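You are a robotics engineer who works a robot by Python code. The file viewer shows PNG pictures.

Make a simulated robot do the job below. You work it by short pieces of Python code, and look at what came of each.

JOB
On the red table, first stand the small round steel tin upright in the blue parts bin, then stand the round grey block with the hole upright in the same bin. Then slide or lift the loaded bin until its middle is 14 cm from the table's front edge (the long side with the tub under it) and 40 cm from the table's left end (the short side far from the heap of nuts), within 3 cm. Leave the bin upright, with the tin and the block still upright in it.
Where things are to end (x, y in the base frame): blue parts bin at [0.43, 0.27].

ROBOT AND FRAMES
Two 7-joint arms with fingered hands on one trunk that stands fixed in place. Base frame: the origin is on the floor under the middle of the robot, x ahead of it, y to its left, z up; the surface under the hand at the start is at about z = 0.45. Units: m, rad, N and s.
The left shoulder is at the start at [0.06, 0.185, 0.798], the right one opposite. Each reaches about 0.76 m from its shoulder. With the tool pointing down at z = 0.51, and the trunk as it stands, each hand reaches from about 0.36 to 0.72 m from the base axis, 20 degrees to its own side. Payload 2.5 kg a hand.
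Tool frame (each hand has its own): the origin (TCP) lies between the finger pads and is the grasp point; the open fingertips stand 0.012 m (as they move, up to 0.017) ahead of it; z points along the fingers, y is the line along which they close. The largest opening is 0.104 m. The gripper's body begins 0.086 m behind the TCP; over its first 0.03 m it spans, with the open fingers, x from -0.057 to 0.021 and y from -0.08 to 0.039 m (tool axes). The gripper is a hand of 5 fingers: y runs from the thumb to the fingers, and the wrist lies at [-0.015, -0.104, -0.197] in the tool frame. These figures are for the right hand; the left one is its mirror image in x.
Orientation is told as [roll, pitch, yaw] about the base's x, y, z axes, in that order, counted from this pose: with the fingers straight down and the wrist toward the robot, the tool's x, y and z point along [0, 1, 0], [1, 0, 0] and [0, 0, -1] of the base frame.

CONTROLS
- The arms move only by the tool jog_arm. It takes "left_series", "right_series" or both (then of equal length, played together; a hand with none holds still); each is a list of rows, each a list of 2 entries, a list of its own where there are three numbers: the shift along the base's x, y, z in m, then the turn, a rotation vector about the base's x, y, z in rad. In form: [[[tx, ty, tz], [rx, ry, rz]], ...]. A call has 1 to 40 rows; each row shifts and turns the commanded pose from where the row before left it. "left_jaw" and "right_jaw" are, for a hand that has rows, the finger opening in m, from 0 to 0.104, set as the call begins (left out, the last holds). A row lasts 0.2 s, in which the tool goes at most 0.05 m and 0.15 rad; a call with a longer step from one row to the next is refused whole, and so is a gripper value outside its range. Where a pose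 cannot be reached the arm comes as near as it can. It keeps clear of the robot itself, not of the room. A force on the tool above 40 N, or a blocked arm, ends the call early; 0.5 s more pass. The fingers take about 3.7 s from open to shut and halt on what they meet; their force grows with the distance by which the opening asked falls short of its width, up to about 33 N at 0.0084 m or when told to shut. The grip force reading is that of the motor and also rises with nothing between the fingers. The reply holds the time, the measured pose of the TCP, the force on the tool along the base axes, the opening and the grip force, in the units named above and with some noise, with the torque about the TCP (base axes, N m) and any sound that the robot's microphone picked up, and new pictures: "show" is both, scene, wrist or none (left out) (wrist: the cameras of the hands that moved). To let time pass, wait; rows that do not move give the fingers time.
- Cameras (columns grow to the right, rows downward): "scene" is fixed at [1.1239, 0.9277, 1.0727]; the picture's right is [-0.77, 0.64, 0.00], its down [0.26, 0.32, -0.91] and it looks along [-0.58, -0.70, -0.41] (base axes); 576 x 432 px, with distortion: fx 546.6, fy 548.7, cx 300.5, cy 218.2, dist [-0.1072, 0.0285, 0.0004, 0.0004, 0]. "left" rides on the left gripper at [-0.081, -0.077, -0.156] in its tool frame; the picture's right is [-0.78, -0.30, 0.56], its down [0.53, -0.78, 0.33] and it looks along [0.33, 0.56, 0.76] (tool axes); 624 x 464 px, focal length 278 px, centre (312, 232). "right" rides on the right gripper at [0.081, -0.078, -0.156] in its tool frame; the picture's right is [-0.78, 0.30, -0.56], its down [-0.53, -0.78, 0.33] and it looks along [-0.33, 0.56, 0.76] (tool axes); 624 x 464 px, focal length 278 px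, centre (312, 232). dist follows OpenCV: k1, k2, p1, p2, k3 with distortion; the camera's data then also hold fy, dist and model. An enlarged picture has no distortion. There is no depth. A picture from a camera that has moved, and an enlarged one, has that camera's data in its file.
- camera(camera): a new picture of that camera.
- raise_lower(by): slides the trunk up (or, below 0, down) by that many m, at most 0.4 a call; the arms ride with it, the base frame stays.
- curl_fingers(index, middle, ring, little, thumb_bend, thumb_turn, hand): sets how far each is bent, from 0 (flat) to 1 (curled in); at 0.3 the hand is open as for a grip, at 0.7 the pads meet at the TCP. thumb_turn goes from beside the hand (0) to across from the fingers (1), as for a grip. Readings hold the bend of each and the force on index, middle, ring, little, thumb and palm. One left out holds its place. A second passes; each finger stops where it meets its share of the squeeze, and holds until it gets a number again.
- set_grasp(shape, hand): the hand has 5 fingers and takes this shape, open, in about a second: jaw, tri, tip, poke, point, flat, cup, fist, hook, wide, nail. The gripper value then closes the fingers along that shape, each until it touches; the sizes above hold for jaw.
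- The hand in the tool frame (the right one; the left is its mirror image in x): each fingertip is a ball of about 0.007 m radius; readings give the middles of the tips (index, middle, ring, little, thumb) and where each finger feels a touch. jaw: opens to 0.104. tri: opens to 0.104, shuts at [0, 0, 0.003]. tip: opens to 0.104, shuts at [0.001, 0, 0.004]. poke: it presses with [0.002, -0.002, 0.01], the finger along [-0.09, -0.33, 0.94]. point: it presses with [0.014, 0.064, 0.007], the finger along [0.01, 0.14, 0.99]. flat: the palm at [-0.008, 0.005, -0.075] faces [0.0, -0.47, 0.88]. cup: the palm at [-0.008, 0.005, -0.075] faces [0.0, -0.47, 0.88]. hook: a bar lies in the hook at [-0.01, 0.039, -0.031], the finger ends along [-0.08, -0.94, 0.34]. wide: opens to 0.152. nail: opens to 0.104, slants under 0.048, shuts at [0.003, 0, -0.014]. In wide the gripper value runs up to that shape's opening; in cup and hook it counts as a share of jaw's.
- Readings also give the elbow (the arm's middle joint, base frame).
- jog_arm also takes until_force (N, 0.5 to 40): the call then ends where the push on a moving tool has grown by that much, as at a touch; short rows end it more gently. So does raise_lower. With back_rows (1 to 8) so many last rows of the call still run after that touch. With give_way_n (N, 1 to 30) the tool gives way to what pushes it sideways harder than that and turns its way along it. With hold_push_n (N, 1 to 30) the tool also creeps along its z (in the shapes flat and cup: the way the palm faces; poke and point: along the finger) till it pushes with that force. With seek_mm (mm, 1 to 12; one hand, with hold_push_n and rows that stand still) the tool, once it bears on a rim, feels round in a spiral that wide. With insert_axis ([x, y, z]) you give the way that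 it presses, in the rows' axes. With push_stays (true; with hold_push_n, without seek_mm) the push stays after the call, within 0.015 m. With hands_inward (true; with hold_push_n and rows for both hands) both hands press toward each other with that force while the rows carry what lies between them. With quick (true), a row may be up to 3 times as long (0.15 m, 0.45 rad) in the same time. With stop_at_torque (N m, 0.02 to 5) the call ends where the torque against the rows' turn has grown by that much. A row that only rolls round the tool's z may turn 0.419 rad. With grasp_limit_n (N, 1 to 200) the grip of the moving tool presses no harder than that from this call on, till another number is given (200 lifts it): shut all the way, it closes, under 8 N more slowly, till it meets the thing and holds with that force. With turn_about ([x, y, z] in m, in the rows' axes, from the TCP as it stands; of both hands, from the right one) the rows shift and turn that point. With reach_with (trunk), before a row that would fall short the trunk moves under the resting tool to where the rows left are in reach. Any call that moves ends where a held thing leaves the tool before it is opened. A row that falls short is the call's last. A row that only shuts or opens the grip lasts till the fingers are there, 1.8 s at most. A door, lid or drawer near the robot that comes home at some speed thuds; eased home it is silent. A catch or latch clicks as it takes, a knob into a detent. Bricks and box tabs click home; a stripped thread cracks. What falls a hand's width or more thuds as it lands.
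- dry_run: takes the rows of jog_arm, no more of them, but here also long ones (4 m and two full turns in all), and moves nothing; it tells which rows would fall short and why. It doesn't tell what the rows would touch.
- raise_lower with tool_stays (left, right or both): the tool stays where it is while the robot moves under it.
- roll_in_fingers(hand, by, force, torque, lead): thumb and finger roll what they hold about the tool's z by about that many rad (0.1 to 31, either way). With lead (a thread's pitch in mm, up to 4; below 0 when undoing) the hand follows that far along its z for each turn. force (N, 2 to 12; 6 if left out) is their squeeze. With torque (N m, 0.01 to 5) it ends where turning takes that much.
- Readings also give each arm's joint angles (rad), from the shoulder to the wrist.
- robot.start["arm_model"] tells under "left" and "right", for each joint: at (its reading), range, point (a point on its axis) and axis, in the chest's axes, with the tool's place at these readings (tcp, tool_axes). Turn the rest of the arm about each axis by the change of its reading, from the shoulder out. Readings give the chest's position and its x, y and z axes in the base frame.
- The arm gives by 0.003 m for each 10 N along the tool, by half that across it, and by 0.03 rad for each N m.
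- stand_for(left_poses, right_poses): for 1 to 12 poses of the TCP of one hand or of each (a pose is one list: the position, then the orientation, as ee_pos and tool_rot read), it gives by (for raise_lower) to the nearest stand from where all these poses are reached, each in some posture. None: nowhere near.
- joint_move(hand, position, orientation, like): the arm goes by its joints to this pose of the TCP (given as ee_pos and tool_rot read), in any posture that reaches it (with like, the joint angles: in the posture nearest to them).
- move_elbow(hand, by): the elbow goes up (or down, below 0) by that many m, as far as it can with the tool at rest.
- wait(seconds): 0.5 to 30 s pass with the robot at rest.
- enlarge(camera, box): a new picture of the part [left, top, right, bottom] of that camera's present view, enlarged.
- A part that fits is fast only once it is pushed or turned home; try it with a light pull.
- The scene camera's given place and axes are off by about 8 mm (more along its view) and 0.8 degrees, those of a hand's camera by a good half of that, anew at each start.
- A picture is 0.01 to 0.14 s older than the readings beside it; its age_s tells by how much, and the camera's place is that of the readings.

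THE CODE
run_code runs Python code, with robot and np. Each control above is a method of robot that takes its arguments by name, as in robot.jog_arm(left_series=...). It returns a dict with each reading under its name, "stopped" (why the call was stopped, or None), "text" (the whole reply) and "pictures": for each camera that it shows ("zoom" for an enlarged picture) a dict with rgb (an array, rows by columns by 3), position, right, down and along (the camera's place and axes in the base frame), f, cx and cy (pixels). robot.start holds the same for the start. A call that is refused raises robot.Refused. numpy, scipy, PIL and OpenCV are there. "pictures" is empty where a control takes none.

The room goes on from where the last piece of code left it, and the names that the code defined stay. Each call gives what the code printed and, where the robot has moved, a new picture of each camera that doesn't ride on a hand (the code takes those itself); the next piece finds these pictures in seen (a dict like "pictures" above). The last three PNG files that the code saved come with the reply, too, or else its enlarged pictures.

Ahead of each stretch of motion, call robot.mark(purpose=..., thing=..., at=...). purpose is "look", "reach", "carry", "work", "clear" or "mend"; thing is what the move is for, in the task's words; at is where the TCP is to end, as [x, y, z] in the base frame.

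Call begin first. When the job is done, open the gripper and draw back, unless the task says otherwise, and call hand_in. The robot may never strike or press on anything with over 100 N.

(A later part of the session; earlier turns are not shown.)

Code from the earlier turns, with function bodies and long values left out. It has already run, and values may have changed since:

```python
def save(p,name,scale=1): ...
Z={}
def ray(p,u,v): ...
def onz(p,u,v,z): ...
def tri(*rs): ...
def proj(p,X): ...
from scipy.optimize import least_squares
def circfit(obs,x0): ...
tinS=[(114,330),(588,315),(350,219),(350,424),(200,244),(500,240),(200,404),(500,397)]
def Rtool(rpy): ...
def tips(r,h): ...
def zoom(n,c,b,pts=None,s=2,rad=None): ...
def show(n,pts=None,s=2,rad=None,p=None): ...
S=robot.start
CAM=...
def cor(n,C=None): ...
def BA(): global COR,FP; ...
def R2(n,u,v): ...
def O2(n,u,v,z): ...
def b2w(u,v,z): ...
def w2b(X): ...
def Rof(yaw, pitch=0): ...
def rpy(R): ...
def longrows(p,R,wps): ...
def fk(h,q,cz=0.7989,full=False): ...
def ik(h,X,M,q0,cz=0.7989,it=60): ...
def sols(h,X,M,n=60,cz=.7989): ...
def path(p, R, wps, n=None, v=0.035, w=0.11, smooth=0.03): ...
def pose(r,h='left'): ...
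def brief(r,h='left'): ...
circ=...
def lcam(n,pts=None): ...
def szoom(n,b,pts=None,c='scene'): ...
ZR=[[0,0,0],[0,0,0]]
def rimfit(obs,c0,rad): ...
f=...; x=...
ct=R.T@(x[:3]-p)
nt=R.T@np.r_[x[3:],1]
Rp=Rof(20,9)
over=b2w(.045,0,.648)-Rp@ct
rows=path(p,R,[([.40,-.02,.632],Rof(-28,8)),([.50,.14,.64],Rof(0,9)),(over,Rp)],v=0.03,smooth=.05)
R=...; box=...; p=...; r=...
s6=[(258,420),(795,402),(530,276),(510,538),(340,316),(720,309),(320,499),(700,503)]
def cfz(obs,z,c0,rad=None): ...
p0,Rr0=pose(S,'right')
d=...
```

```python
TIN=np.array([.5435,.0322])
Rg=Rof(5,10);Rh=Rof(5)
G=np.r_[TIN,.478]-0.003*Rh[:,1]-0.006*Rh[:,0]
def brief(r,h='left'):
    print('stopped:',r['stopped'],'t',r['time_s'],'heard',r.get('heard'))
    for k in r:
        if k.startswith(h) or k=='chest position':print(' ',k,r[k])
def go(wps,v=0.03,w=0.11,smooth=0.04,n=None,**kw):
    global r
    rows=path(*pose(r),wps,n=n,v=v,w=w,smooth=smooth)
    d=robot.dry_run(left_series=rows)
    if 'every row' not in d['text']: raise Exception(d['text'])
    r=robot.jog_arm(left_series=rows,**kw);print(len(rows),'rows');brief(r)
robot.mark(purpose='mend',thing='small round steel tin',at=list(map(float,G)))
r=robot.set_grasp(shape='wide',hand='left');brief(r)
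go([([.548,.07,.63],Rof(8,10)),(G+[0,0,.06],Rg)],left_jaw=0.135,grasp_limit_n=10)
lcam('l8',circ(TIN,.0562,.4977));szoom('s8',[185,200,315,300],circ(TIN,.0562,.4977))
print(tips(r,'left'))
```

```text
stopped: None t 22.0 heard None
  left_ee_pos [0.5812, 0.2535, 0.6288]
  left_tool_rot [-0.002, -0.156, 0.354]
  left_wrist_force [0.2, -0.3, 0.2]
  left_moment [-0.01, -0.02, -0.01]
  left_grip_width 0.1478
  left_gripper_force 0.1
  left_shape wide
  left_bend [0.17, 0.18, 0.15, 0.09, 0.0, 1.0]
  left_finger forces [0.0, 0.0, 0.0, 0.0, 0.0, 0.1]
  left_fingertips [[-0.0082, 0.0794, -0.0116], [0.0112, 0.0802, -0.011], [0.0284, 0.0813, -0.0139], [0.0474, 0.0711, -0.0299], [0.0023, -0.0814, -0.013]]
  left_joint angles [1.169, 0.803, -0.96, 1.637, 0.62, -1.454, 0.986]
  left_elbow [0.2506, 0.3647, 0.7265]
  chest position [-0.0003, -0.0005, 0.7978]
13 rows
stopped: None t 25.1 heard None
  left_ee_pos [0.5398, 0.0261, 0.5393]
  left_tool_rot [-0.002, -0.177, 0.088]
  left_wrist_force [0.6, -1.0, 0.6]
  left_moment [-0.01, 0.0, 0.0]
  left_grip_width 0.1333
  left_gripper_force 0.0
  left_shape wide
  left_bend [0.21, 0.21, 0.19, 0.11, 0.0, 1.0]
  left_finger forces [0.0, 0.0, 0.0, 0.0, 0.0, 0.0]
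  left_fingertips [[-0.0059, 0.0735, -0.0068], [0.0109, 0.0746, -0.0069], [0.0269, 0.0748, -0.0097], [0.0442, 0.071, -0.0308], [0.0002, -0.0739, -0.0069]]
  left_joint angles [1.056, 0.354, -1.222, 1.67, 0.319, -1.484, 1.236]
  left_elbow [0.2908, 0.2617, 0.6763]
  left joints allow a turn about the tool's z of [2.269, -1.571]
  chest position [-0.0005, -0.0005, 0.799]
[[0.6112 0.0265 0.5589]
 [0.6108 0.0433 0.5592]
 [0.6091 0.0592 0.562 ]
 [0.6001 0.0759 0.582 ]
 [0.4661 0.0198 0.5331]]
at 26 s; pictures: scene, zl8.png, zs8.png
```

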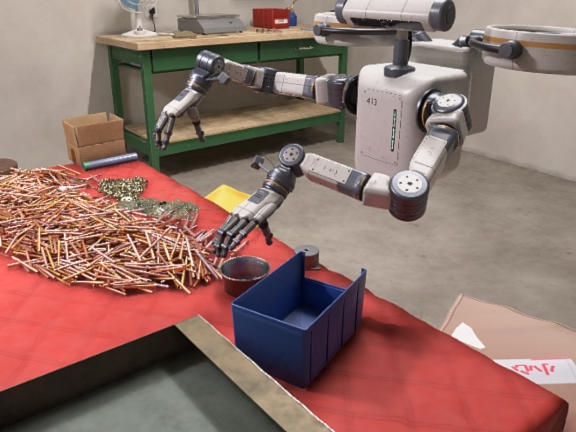

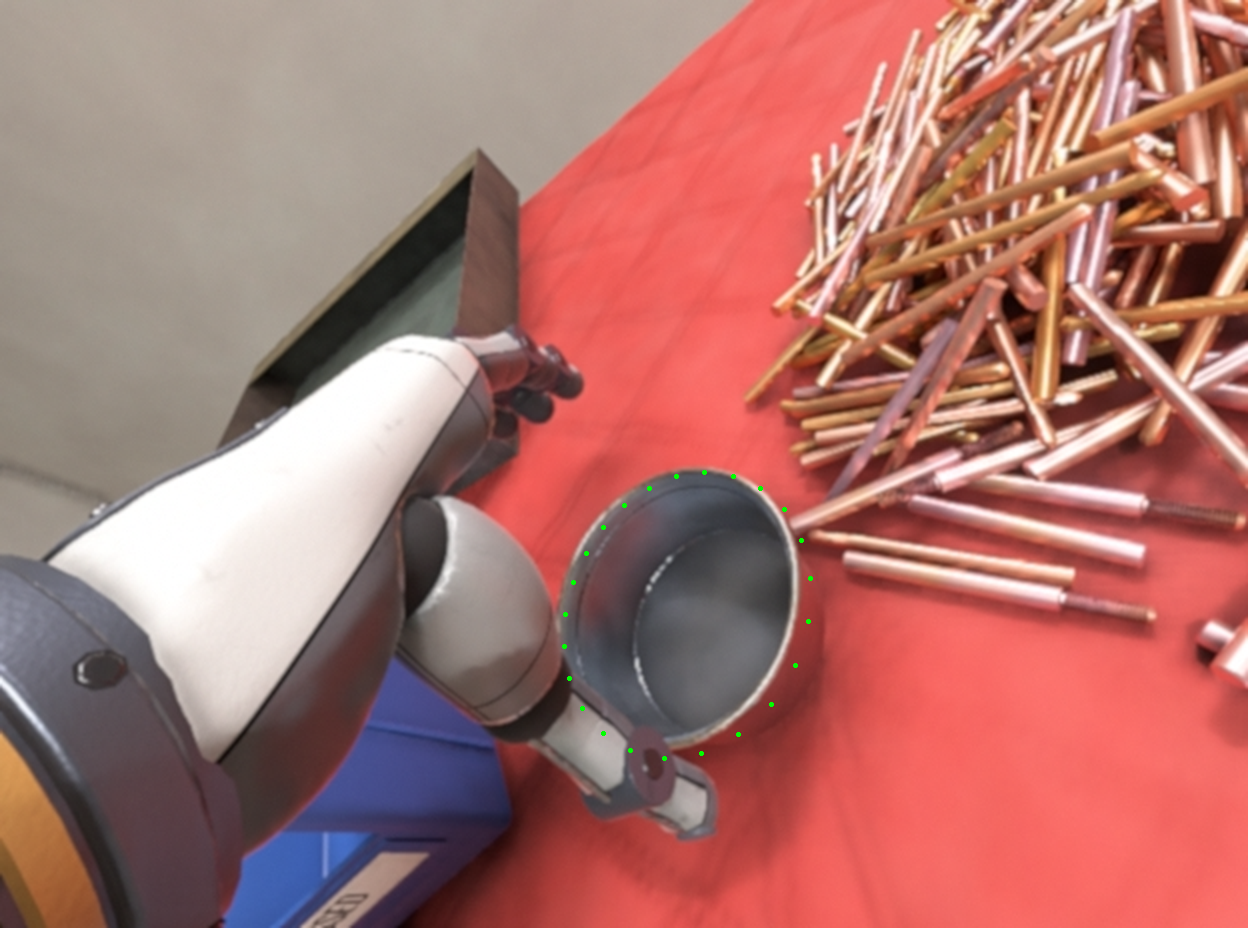

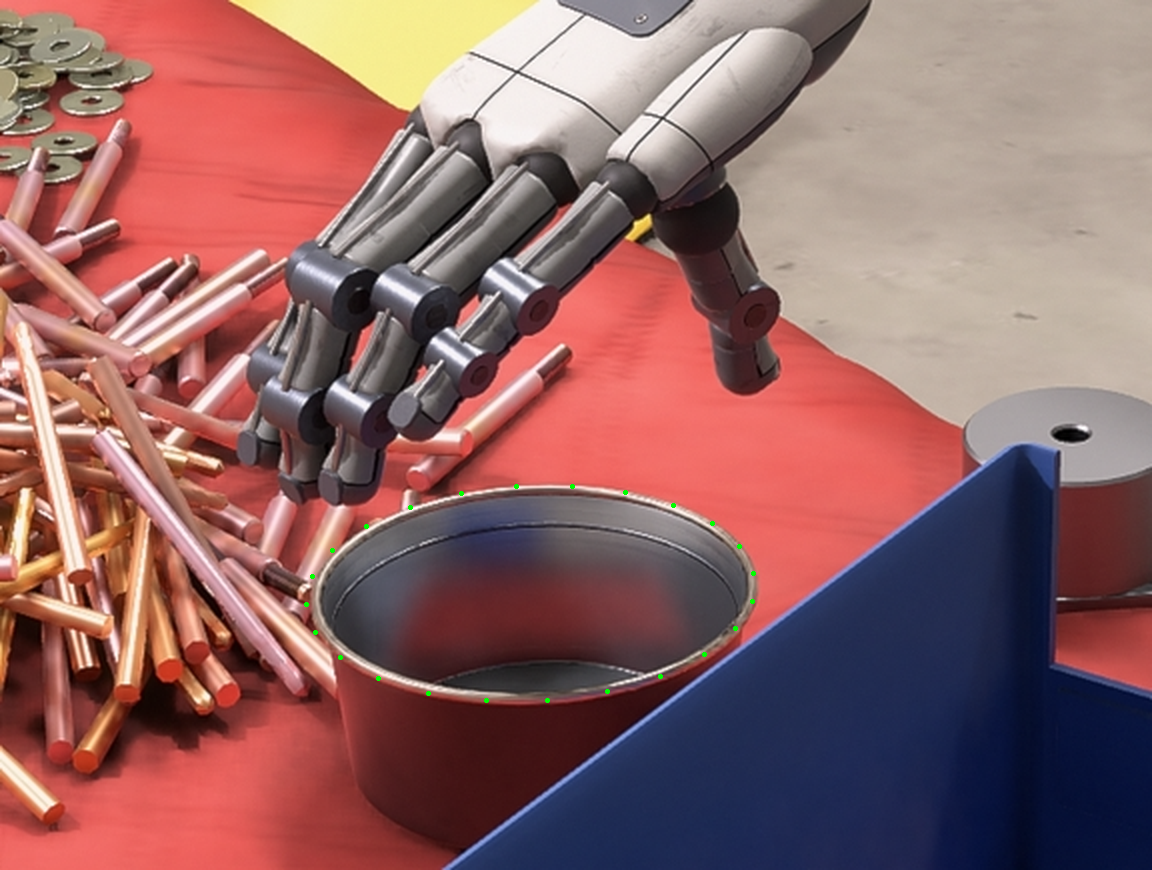

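```python
l8=[(700,467),(760,487),(800,550),(795,630),(755,705),(700,742),(580,540),(630,490)]
x,f=circfit([('s6',s6),('l8',l8)],[.543,.033,.4977,.056]);print(x,f)
x2,f2=cfz([('l8',l8)],.4977,[.543,.033]);print(x2,f2)
TIN=(x[:2]+x2[:2])/2
assert np.linalg.norm(TIN-[.5435,.0322])<.007
G=np.r_[TIN,.4755]-0.003*Rh[:,1]-0.006*Rh[:,0]
go([(G,Rg)],v=.014)
print(tips(r,'left'))
assert not r['stopped'] and max(r['left_finger forces'])<1.0
r=robot.jog_arm(left_series=[ZR],left_jaw=0.085,grasp_limit_n=9);brief(r)
print(tips(r,'left'))
lcam('l9');szoom('s9',[185,215,315,315])
```

```text
[0.5457 0.0357 0.5    0.0571] [-0.0022 -0.     -0.0005 -0.0002 -0.0004 -0.0001 -0.0012  0.0011  0.0006  0.0013  0.0017  0.0003 -0.0001 -0.0013  0.0011 -0.    ]
[0.5478 0.0361 0.0579] [-0.0006  0.0001  0.0009 -0.0001  0.0001 -0.0007  0.001  -0.0008]
6 rows
stopped: None t 30.0 heard None
  left_ee_pos [0.5438, 0.0258, 0.4781]
  left_tool_rot [-0.002, -0.177, 0.088]
  left_wrist_force [-0.7, -1.0, 0.0]
  left_moment [0.01, -0.06, 0.01]
  left_grip_width 0.1333
  left_gripper_force 0.1
  left_shape wide
  left_bend [0.21, 0.21, 0.19, 0.11, 0.0, 1.0]
  left_finger forces [0.0, 0.0, 0.0, 0.0, 0.0, 0.0]
  left_fingertips [[-0.0059, 0.0735, -0.0068], [0.0109, 0.0746, -0.0069], [0.0269, 0.0748, -0.0097], [0.0442, 0.071, -0.0308], [0.0002, -0.0739, -0.0069]]
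  left_joint angles [0.967, 0.34, -1.292, 1.553, 0.223, -1.333, 1.293]
  left_elbow [0.2762, 0.2557, 0.6532]
  left joints allow a turn about the tool's z of [2.094, -1.396]
  chest position [-0.0005, -0.0005, 0.7985]
[[0.6152 0.0262 0.4977]
 [0.6148 0.043  0.498 ]
 [0.6131 0.0589 0.5008]
 [0.6041 0.0756 0.5208]
 [0.4701 0.0195 0.4719]]
stopped: None t 31.3 heard None
  left_ee_pos [0.5454, 0.028, 0.4789]
  left_tool_rot [-0.004, -0.179, 0.088]
  left_wrist_force [0.0, 0.1, 2.6]
  left_mean force [-0.15, 0.03, 1.73]
  left_moment [0.01, -0.07, 0.0]
  left_grip_width 0.12
  left_gripper_force 5.1
  left_shape wide
  left_bend [0.28, 0.3, 0.31, 0.34, 0.18, 1.0]
  left_finger forces [5.1, 0.4, 1.1, 0.1, 6.0, 0.1]
  left_fingertips [[-0.0073, 0.0631, 0.0], [0.0112, 0.06, 0.0035], [0.0268, 0.0589, 0.0], [0.0428, 0.0533, -0.0166], [-0.0013, -0.0658, -0.0029]]
  left_touch [[-0.0068, 0.0548, -0.0125], None, [0.0275, 0.0552, -0.0122], None, [0.0038, -0.05, -0.0311]]
  left_joint angles [0.967, 0.342, -1.29, 1.555, 0.222, -1.332, 1.293]
  left_elbow [0.2791, 0.2578, 0.655]
  left joints allow a turn about the tool's z of [2.094, -1.396]
  chest position [-0.0006, -0.0005, 0.7985]
[[0.6079 0.0262 0.4902]
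 [0.6039 0.0444 0.4861]
 [0.6008 0.0598 0.4893]
 [0.591  0.0751 0.5046]
 [0.4805 0.021  0.47  ]]
at 32 s; pictures: scene, zl9.png, zs9.png
```

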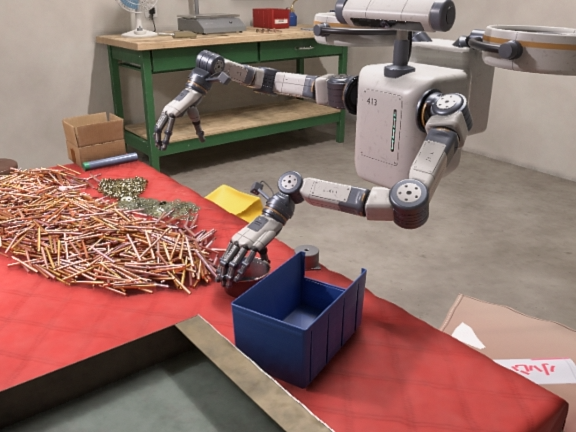

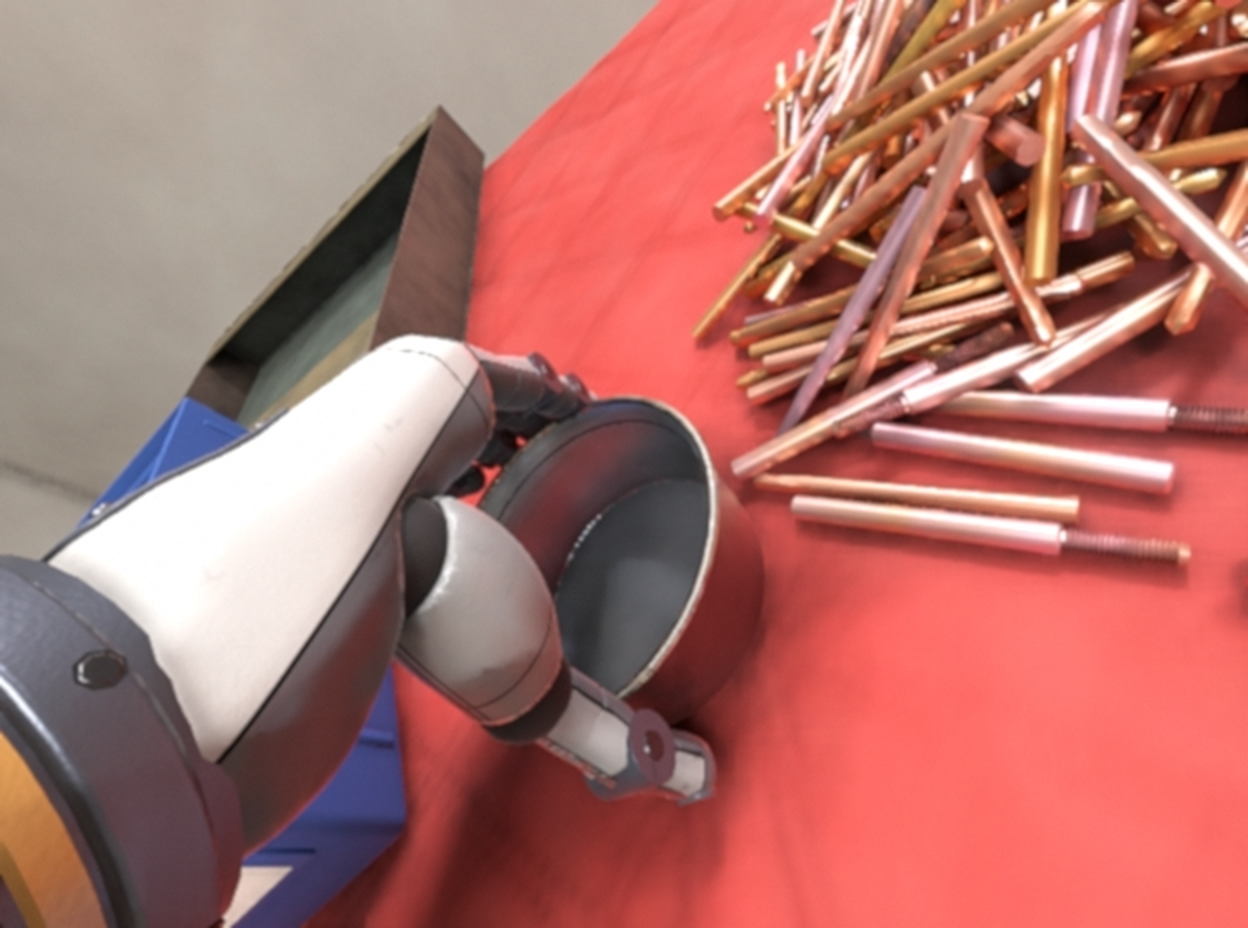

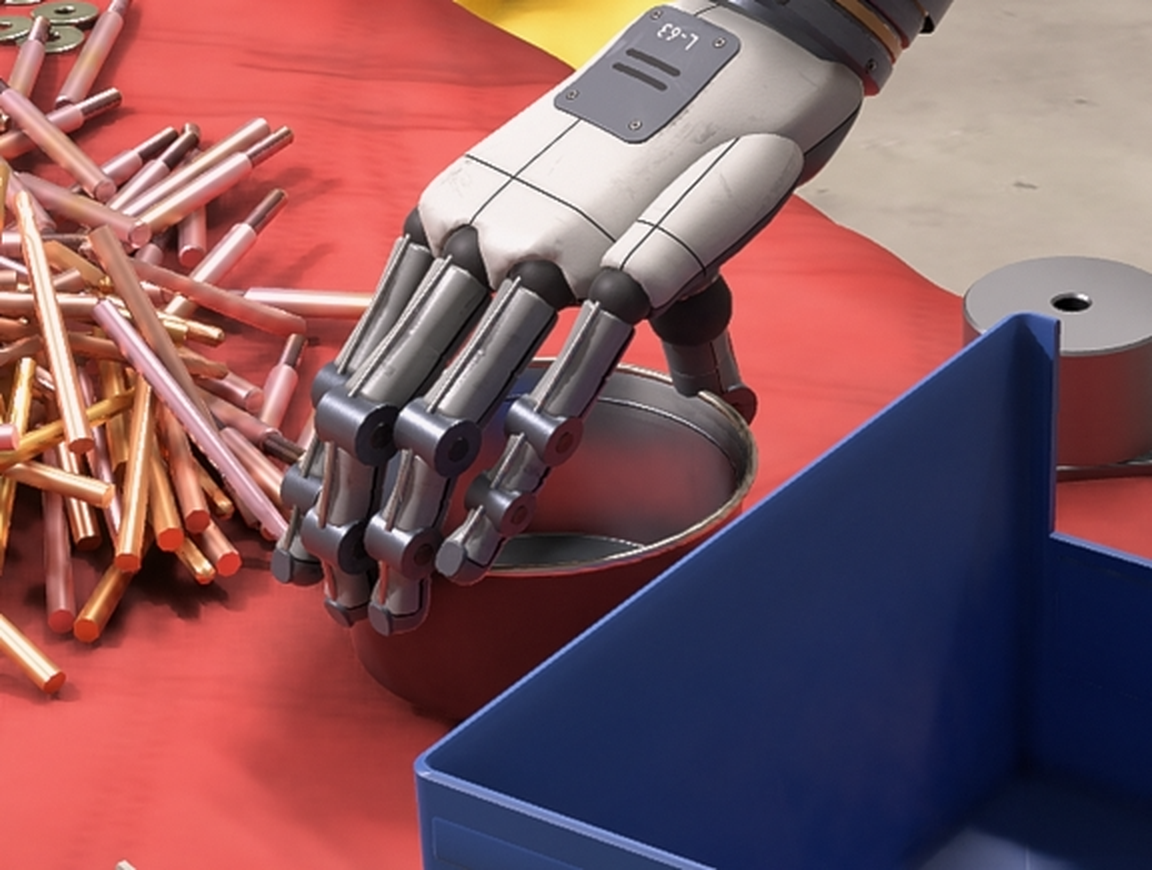

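```python
p,R=pose(r)
go([(p+[0,0,.016],Rg)],v=.007)
lcam('l10')
r=robot.wait(seconds=1.5);brief(r)
lcam('l11');szoom('s11',[185,215,315,315])
```

```text
3 rows
stopped: None t 35.6 heard None
  left_ee_pos [0.5437, 0.0279, 0.4916]
  left_tool_rot [0.003, -0.17, 0.087]
  left_wrist_force [0.1, -0.6, -0.7]
  left_moment [-0.01, -0.02, 0.01]
  left_grip_width 0.1203
  left_gripper_force 9.1
  left_shape wide
  left_bend [0.26, 0.3, 0.3, 0.34, 0.36, 1.0]
  left_finger forces [8.0, 3.8, 2.0, 0.0, 13.1, 0.1]
  left_fingertips [[-0.0072, 0.0645, 0.0012], [0.0112, 0.06, 0.0035], [0.0273, 0.06, -0.0013], [0.0428, 0.0533, -0.0166], [0.0, -0.0646, -0.0016]]
  left_touch [[-0.0053, 0.0561, -0.0087], [0.0092, 0.0564, -0.002], [0.0272, 0.0564, -0.0114], None, [0.0044, -0.0478, -0.0305]]
  left_joint angles [0.988, 0.347, -1.271, 1.585, 0.253, -1.374, 1.269]
  left_elbow [0.2831, 0.2618, 0.6627]
  left joints allow a turn about the tool's z of [2.094, -1.396]
  chest position [-0.0005, -0.0005, 0.7985]
stopped: None t 37.6 heard None
  left_ee_pos [0.5437, 0.0278, 0.4914]
  left_tool_rot [0.003, -0.17, 0.087]
  left_wrist_force [0.6, 0.2, 0.1]
  left_mean force [-0.02, 0.16, -0.72]
  left_moment [0.02, 0.02, -0.02]
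  left_grip_width 0.1217
  left_gripper_force 8.8
  left_shape wide
  left_bend [0.28, 0.3, 0.3, 0.34, 0.35, 1.0]
  left_finger forces [7.7, 2.8, 2.3, 0.2, 12.2, 0.1]
  left_fingertips [[-0.006, 0.0631, 0.0011], [0.0112, 0.06, 0.0035], [0.0271, 0.0595, 0.0003], [0.0428, 0.0533, -0.0166], [-0.0002, -0.0665, -0.0036]]
  left_touch [[-0.0051, 0.0562, -0.0107], [0.0103, 0.0556, -0.0021], [0.0269, 0.0558, -0.0104], None, [0.0046, -0.0489, -0.0299]]
  left_joint angles [0.988, 0.347, -1.271, 1.585, 0.253, -1.374, 1.269]
  left_elbow [0.2831, 0.2618, 0.6627]
  chest position [-0.0005, -0.0005, 0.7985]
at 38 s; pictures: scene, zl10.png, zl11.png, zs11.png
```

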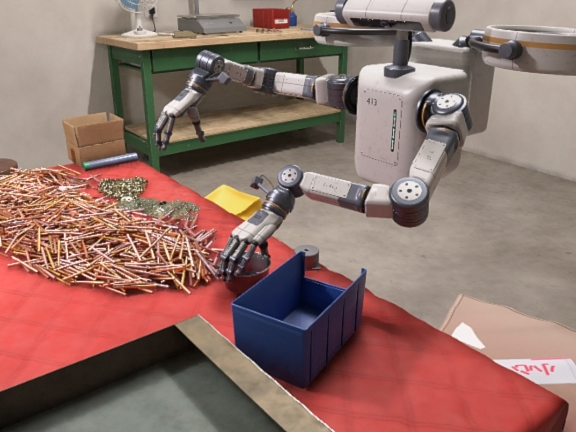

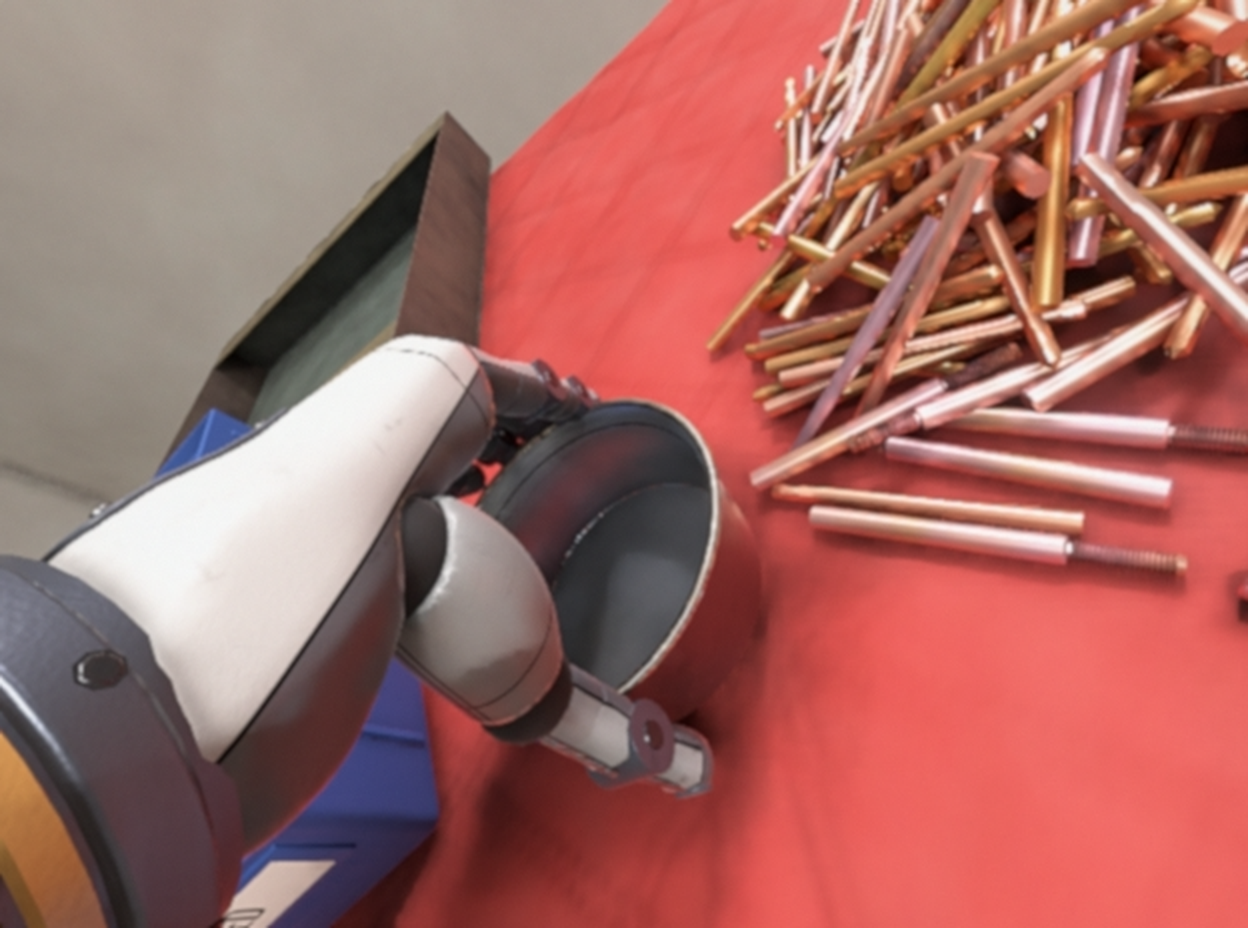

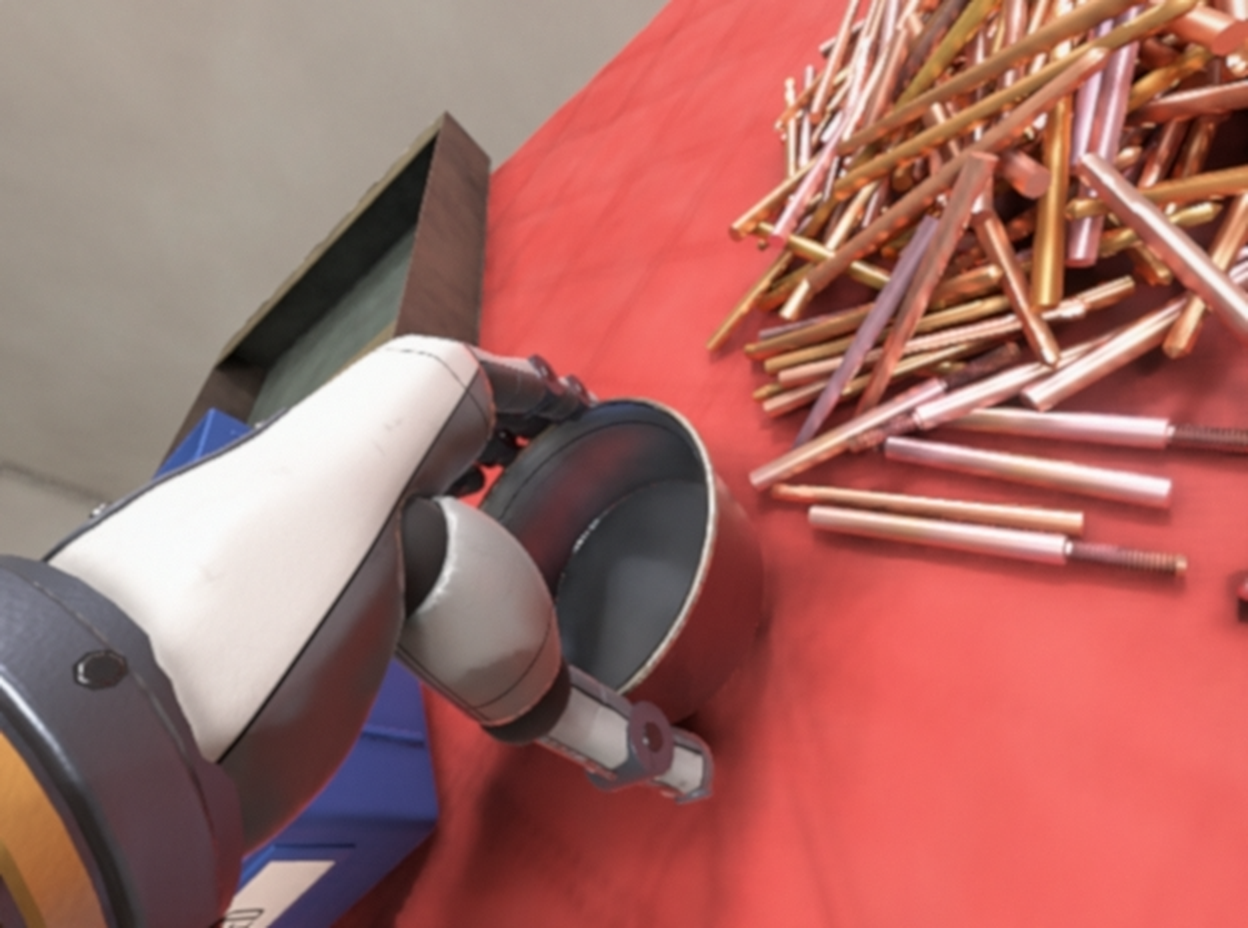

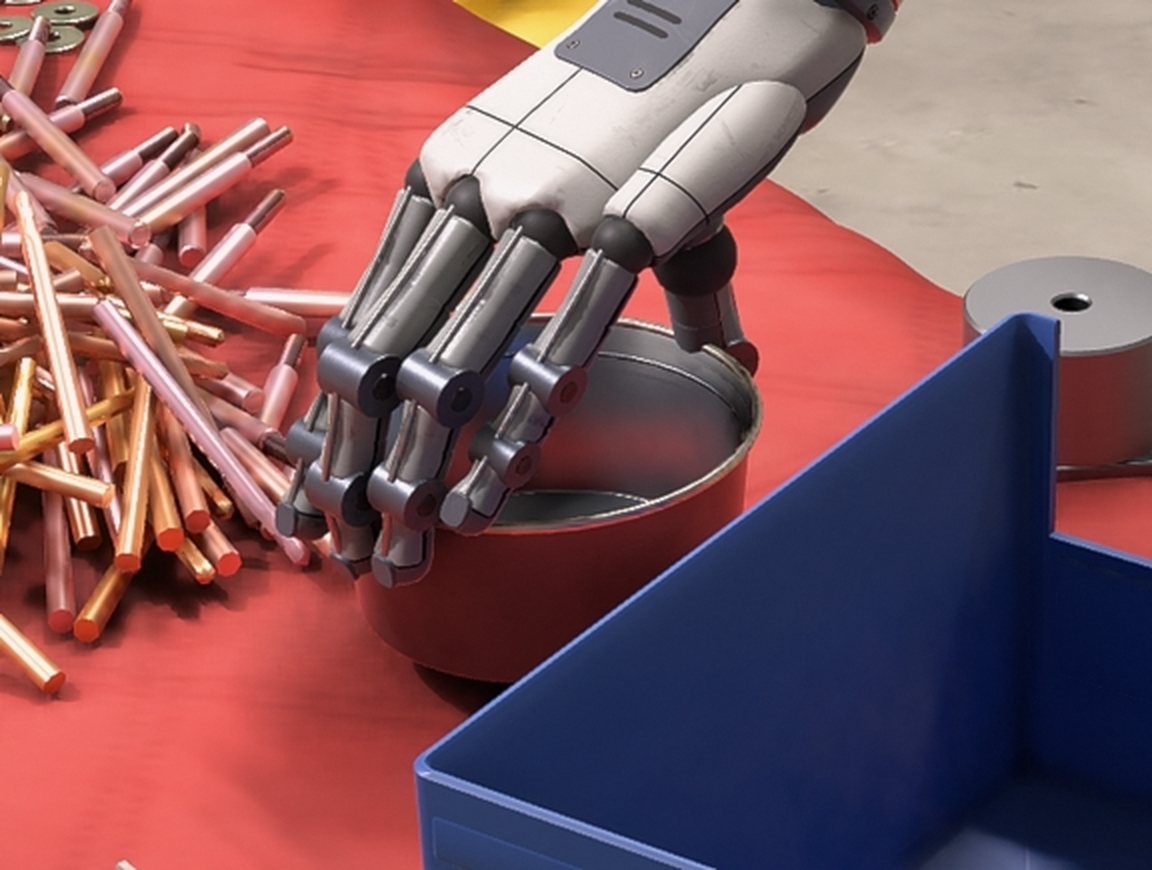

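```python
Rp=Rof(20,10)
robot.mark(purpose='carry',thing='small round steel tin',at=list(map(float,b2w(.026,-.006,.482))))
p,R=pose(r)
go([([.545,.045,.635],Rof(8,10)),(b2w(.02,-.03,.638),Rp),(b2w(.02,-.006,.612),Rp)],v=.028,smooth=.035)
lcam('l12',box);szoom('s12',[205,200,385,350],box)
```

```text
18 rows
stopped: None t 42.4 heard None
  left_ee_pos [0.5967, 0.2708, 0.6118]
  left_tool_rot [0.003, -0.178, 0.346]
  left_wrist_force [-0.1, -0.3, -0.8]
  left_moment [-0.02, 0.02, -0.02]
  left_grip_width 0.1193
  left_gripper_force 9.4
  left_shape wide
  left_bend [0.29, 0.3, 0.31, 0.34, 0.38, 1.0]
  left_finger forces [7.8, 2.7, 2.8, 0.1, 12.3, 0.0]
  left_fingertips [[-0.0062, 0.0623, 0.001], [0.0111, 0.0589, 0.0042], [0.0271, 0.0595, 0.0003], [0.0428, 0.0533, -0.0166], [0.0001, -0.0628, -0.0027]]
  left_touch [[-0.0046, 0.055, -0.0086], [0.0108, 0.0557, -0.0034], [0.0267, 0.0549, -0.0099], None, [0.005, -0.0484, -0.0292]]
  left_joint angles [1.138, 0.808, -0.967, 1.557, 0.593, -1.344, 0.949]
  left_elbow [0.246, 0.3666, 0.7247]
  left joints allow a turn about the tool's z of [1.571, -1.571]
  chest position [-0.0005, -0.0005, 0.7989]
at 43 s; pictures: scene, zl12.png, zs12.png
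```

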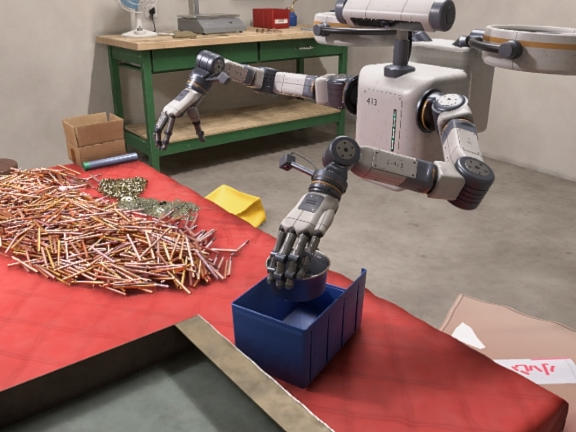

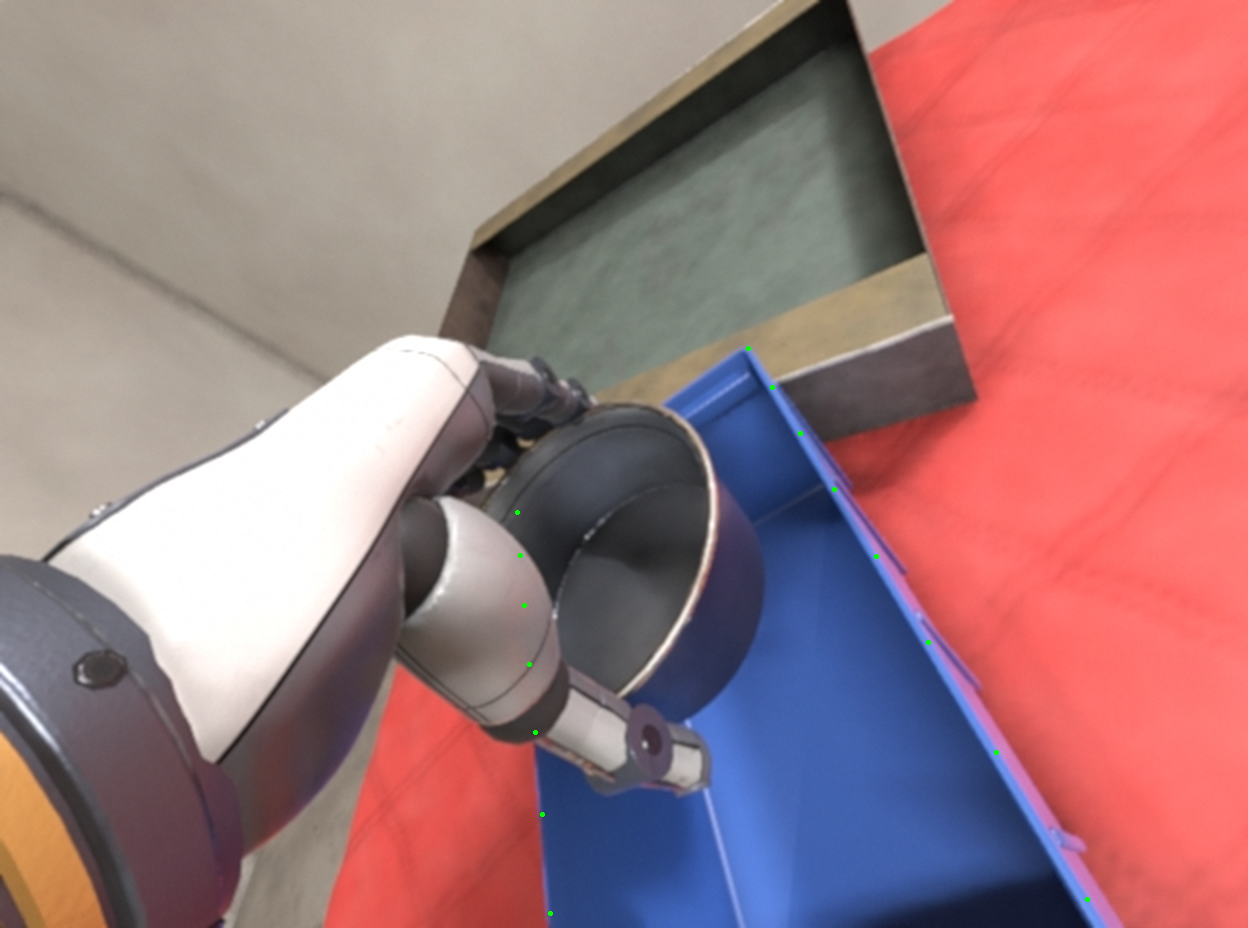

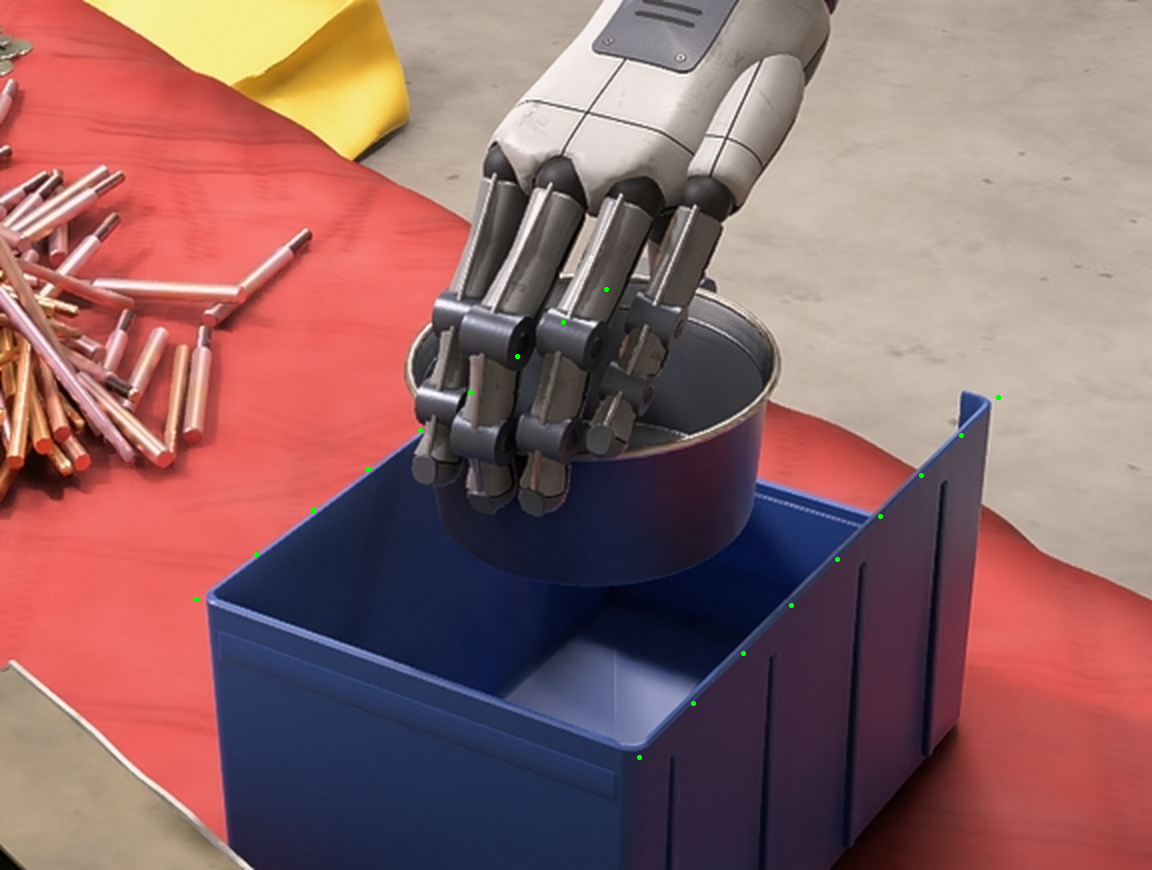

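```python
x,f=rimfit([('s12',[(403,375),(430,324),(415,410),(781,365),(755,311),(750,418),(680,450),(600,461)]),('l12',[(630,401),(680,415),(715,480),(716,550),(690,625),(640,683),(520,450)])],[.596,.277,.63],.0566)
c=w2b(x[:3]);print(c,x[3:],f,w2b(pose(r)[0]))
dv=float(np.clip(0.002-c[1],-.004,.004));v0=w2b(pose(r)[0])[1]+dv
go([(b2w(.021,v0,.59),Rp),(b2w(.021,v0,.53),Rp),(b2w(.026,v0,.495),Rp)],v=.02,smooth=.015)
assert not r['stopped']
go([(b2w(.026,v0,.475),Rp)],v=.004,until_force=2.5)
print(w2b(pose(r)[0]))
lcam('l13',box);szoom('s13',[205,230,385,380],box)
```

```text
[0.0253 0.004  0.632 ] [ 0.0242 -0.0226] [-0.0008  0.0001  0.0004 -0.0005  0.0026  0.0007  0.0014  0.0009  0.0006  0.0012  0.0004  0.0012  0.0018  0.0003  0.0023] [ 0.0219 -0.0055  0.6118]
8 rows
stopped: None t 47.6 heard None
  left_ee_pos [0.6001, 0.2695, 0.4953]
  left_tool_rot [-0.002, -0.171, 0.347]
  left_wrist_force [0.1, -1.2, 0.0]
  left_moment [-0.02, 0.03, 0.03]
  left_grip_width 0.1205
  left_gripper_force 8.7
  left_shape wide
  left_bend [0.27, 0.29, 0.29, 0.34, 0.37, 1.0]
  left_finger forces [7.5, 4.4, 2.8, 0.0, 14.2, 0.1]
  left_fingertips [[-0.0064, 0.0642, 0.0002], [0.0113, 0.0601, 0.0031], [0.027, 0.0602, 0.0001], [0.0428, 0.0533, -0.0166], [0.0, -0.0625, -0.002]]
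  left_touch [[-0.0063, 0.0561, -0.0082], [0.0098, 0.0564, -0.0024], [0.0267, 0.0563, -0.0086], None, [0.0055, -0.0478, -0.0303]]
  left_joint angles [0.939, 0.749, -1.04, 1.408, 0.428, -1.082, 1.068]
  left_elbow [0.2336, 0.356, 0.6824]
  left joints allow a turn about the tool's z of [1.571, -1.396]
  chest position [-0.0005, -0.0005, 0.7989]
7 rows
stopped: stopped in row 6 (left hand): the force on the tool changed by as much as was asked; the commanded pose now lies on the row's line, as far along as the tool got t 49.4 heard None
  left_ee_pos [0.6013, 0.2711, 0.4844]
  left_tool_rot [-0.002, -0.175, 0.35]
  left_wrist_force [0.4, -0.3, 0.3]
  left_moment [-0.01, -0.03, -0.01]
  left_grip_width 0.1216
  left_gripper_force 9.3
  left_shape wide
  left_bend [0.28, 0.29, 0.29, 0.34, 0.36, 1.0]
  left_finger forces [7.3, 3.4, 2.3, 0.0, 12.4, 0.1]
  left_fingertips [[-0.0053, 0.0631, 0.0016], [0.0113, 0.0601, 0.0031], [0.027, 0.0602, 0.0001], [0.0428, 0.0533, -0.0166], [0.0012, -0.064, -0.0016]]
  left_touch [[-0.0061, 0.0571, -0.0086], [0.0096, 0.0573, -0.0037], [0.0269, 0.0561, -0.0091], None, [0.0046, -0.0486, -0.0299]]
  left_joint angles [0.918, 0.738, -1.04, 1.388, 0.401, -1.059, 1.084]
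  left_elbow [0.2311, 0.3547, 0.6793]
  left joints allow a turn about the tool's z of [1.396, -1.396]
  chest position [-0.0005, -0.0005, 0.7989]
[ 0.0263 -0.0068  0.4844]
at 50 s; pictures: scene, zl13.png, zs13.png
```

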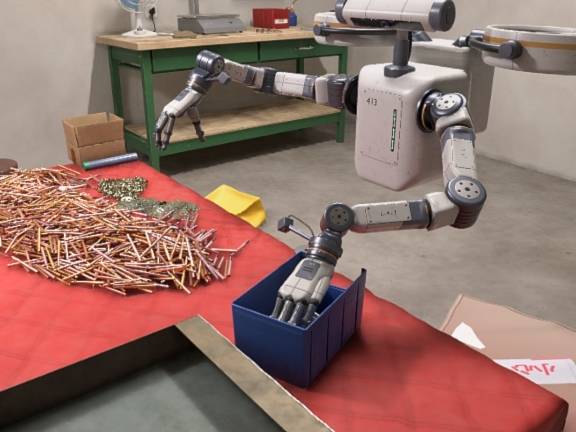

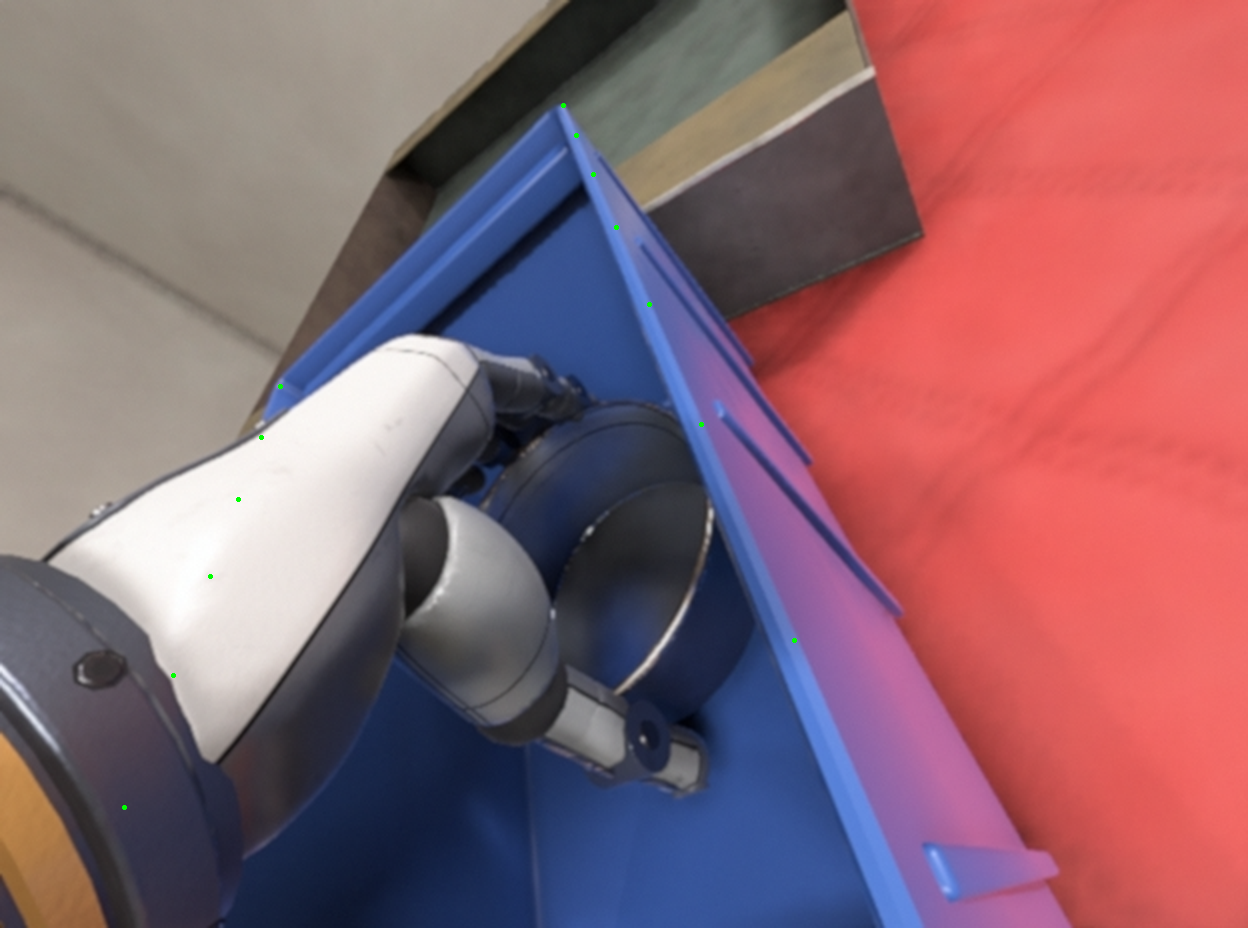

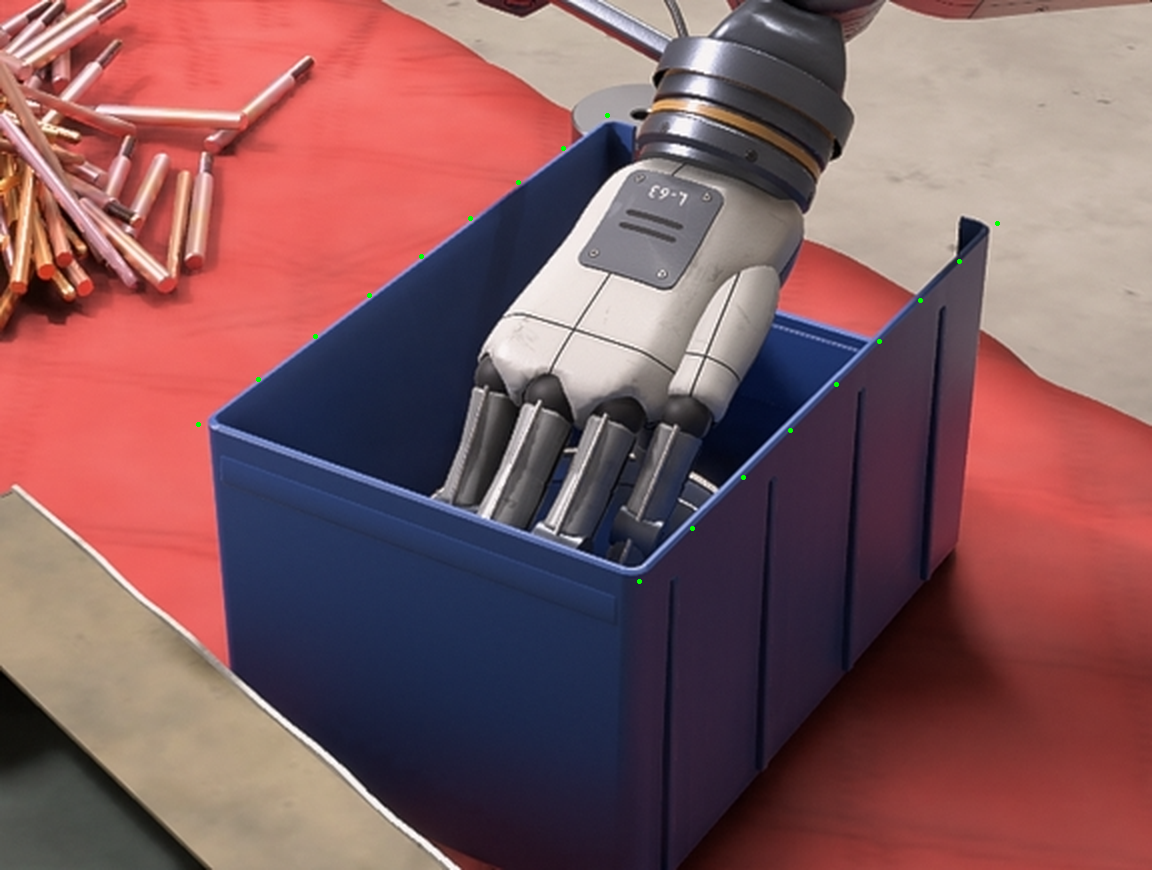

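```python
robot.mark(purpose='clear',thing='small round steel tin',at=list(map(float,b2w(.0,-.012,.615))))
r=robot.jog_arm(left_series=[ZR],left_jaw=0.129);brief(r)
assert max(r['left_finger forces'])<1.5
go([(b2w(.024,-.007,.505),Rp),(b2w(.015,-.009,.535),Rp),(b2w(.0,-.012,.615),Rp)],v=.022,smooth=.012)
lcam('l14',np.r_[box,circ(b2w(.029,.002,0),.0565,.501)]);szoom('s14',[205,230,385,380],box)
```

```text
stopped: None t 51.5 heard None
  left_ee_pos [0.6012, 0.2711, 0.4845]
  left_tool_rot [-0.002, -0.173, 0.35]
  left_wrist_force [0.7, -0.6, 0.2]
  left_mean force [0.1, -0.04, 0.13]
  left_moment [-0.01, 0.03, -0.02]
  left_grip_width 0.1281
  left_gripper_force 0.0
  left_shape wide
  left_bend [0.23, 0.23, 0.22, 0.14, 0.0, 1.0]
  left_finger forces [0.1, 0.0, 0.0, 0.0, 0.0, 0.1]
  left_fingertips [[-0.0066, 0.0709, -0.0053], [0.0107, 0.0719, -0.0035], [0.027, 0.0722, -0.0071], [0.043, 0.0685, -0.0285], [0.0001, -0.0705, -0.0047]]
  left_joint angles [0.92, 0.738, -1.04, 1.388, 0.403, -1.059, 1.082]
  left_elbow [0.2311, 0.3547, 0.6793]
  left joints allow a turn about the tool's z of [1.396, -1.396]
  chest position [-0.0005, -0.0005, 0.7989]
8 rows
stopped: None t 53.5 heard None
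  left_ee_pos [0.5772, 0.2575, 0.6151]
  left_tool_rot [-0.002, -0.173, 0.35]
  left_wrist_force [0.3, 0.6, -1.0]
  left_moment [0.01, 0.0, -0.01]
  left_grip_width 0.1283
  left_gripper_force 0.0
  left_shape wide
  left_bend [0.23, 0.23, 0.22, 0.14, 0.0, 1.0]
  left_finger forces [0.0, 0.1, 0.1, 0.1, 0.0, 0.1]
  left_fingertips [[-0.0066, 0.0709, -0.0053], [0.0107, 0.0719, -0.0035], [0.027, 0.0722, -0.0071], [0.043, 0.0685, -0.0285], [-0.0006, -0.0724, -0.0072]]
  left_joint angles [1.114, 0.826, -0.948, 1.67, 0.586, -1.421, 1.005]
  left_elbow [0.2413, 0.3715, 0.7242]
  left joints allow a turn about the tool's z of [1.92, -1.745]
  chest position [-0.0005, -0.0005, 0.7992]
at 54 s; pictures: scene, zl14.png, zs14.png
```

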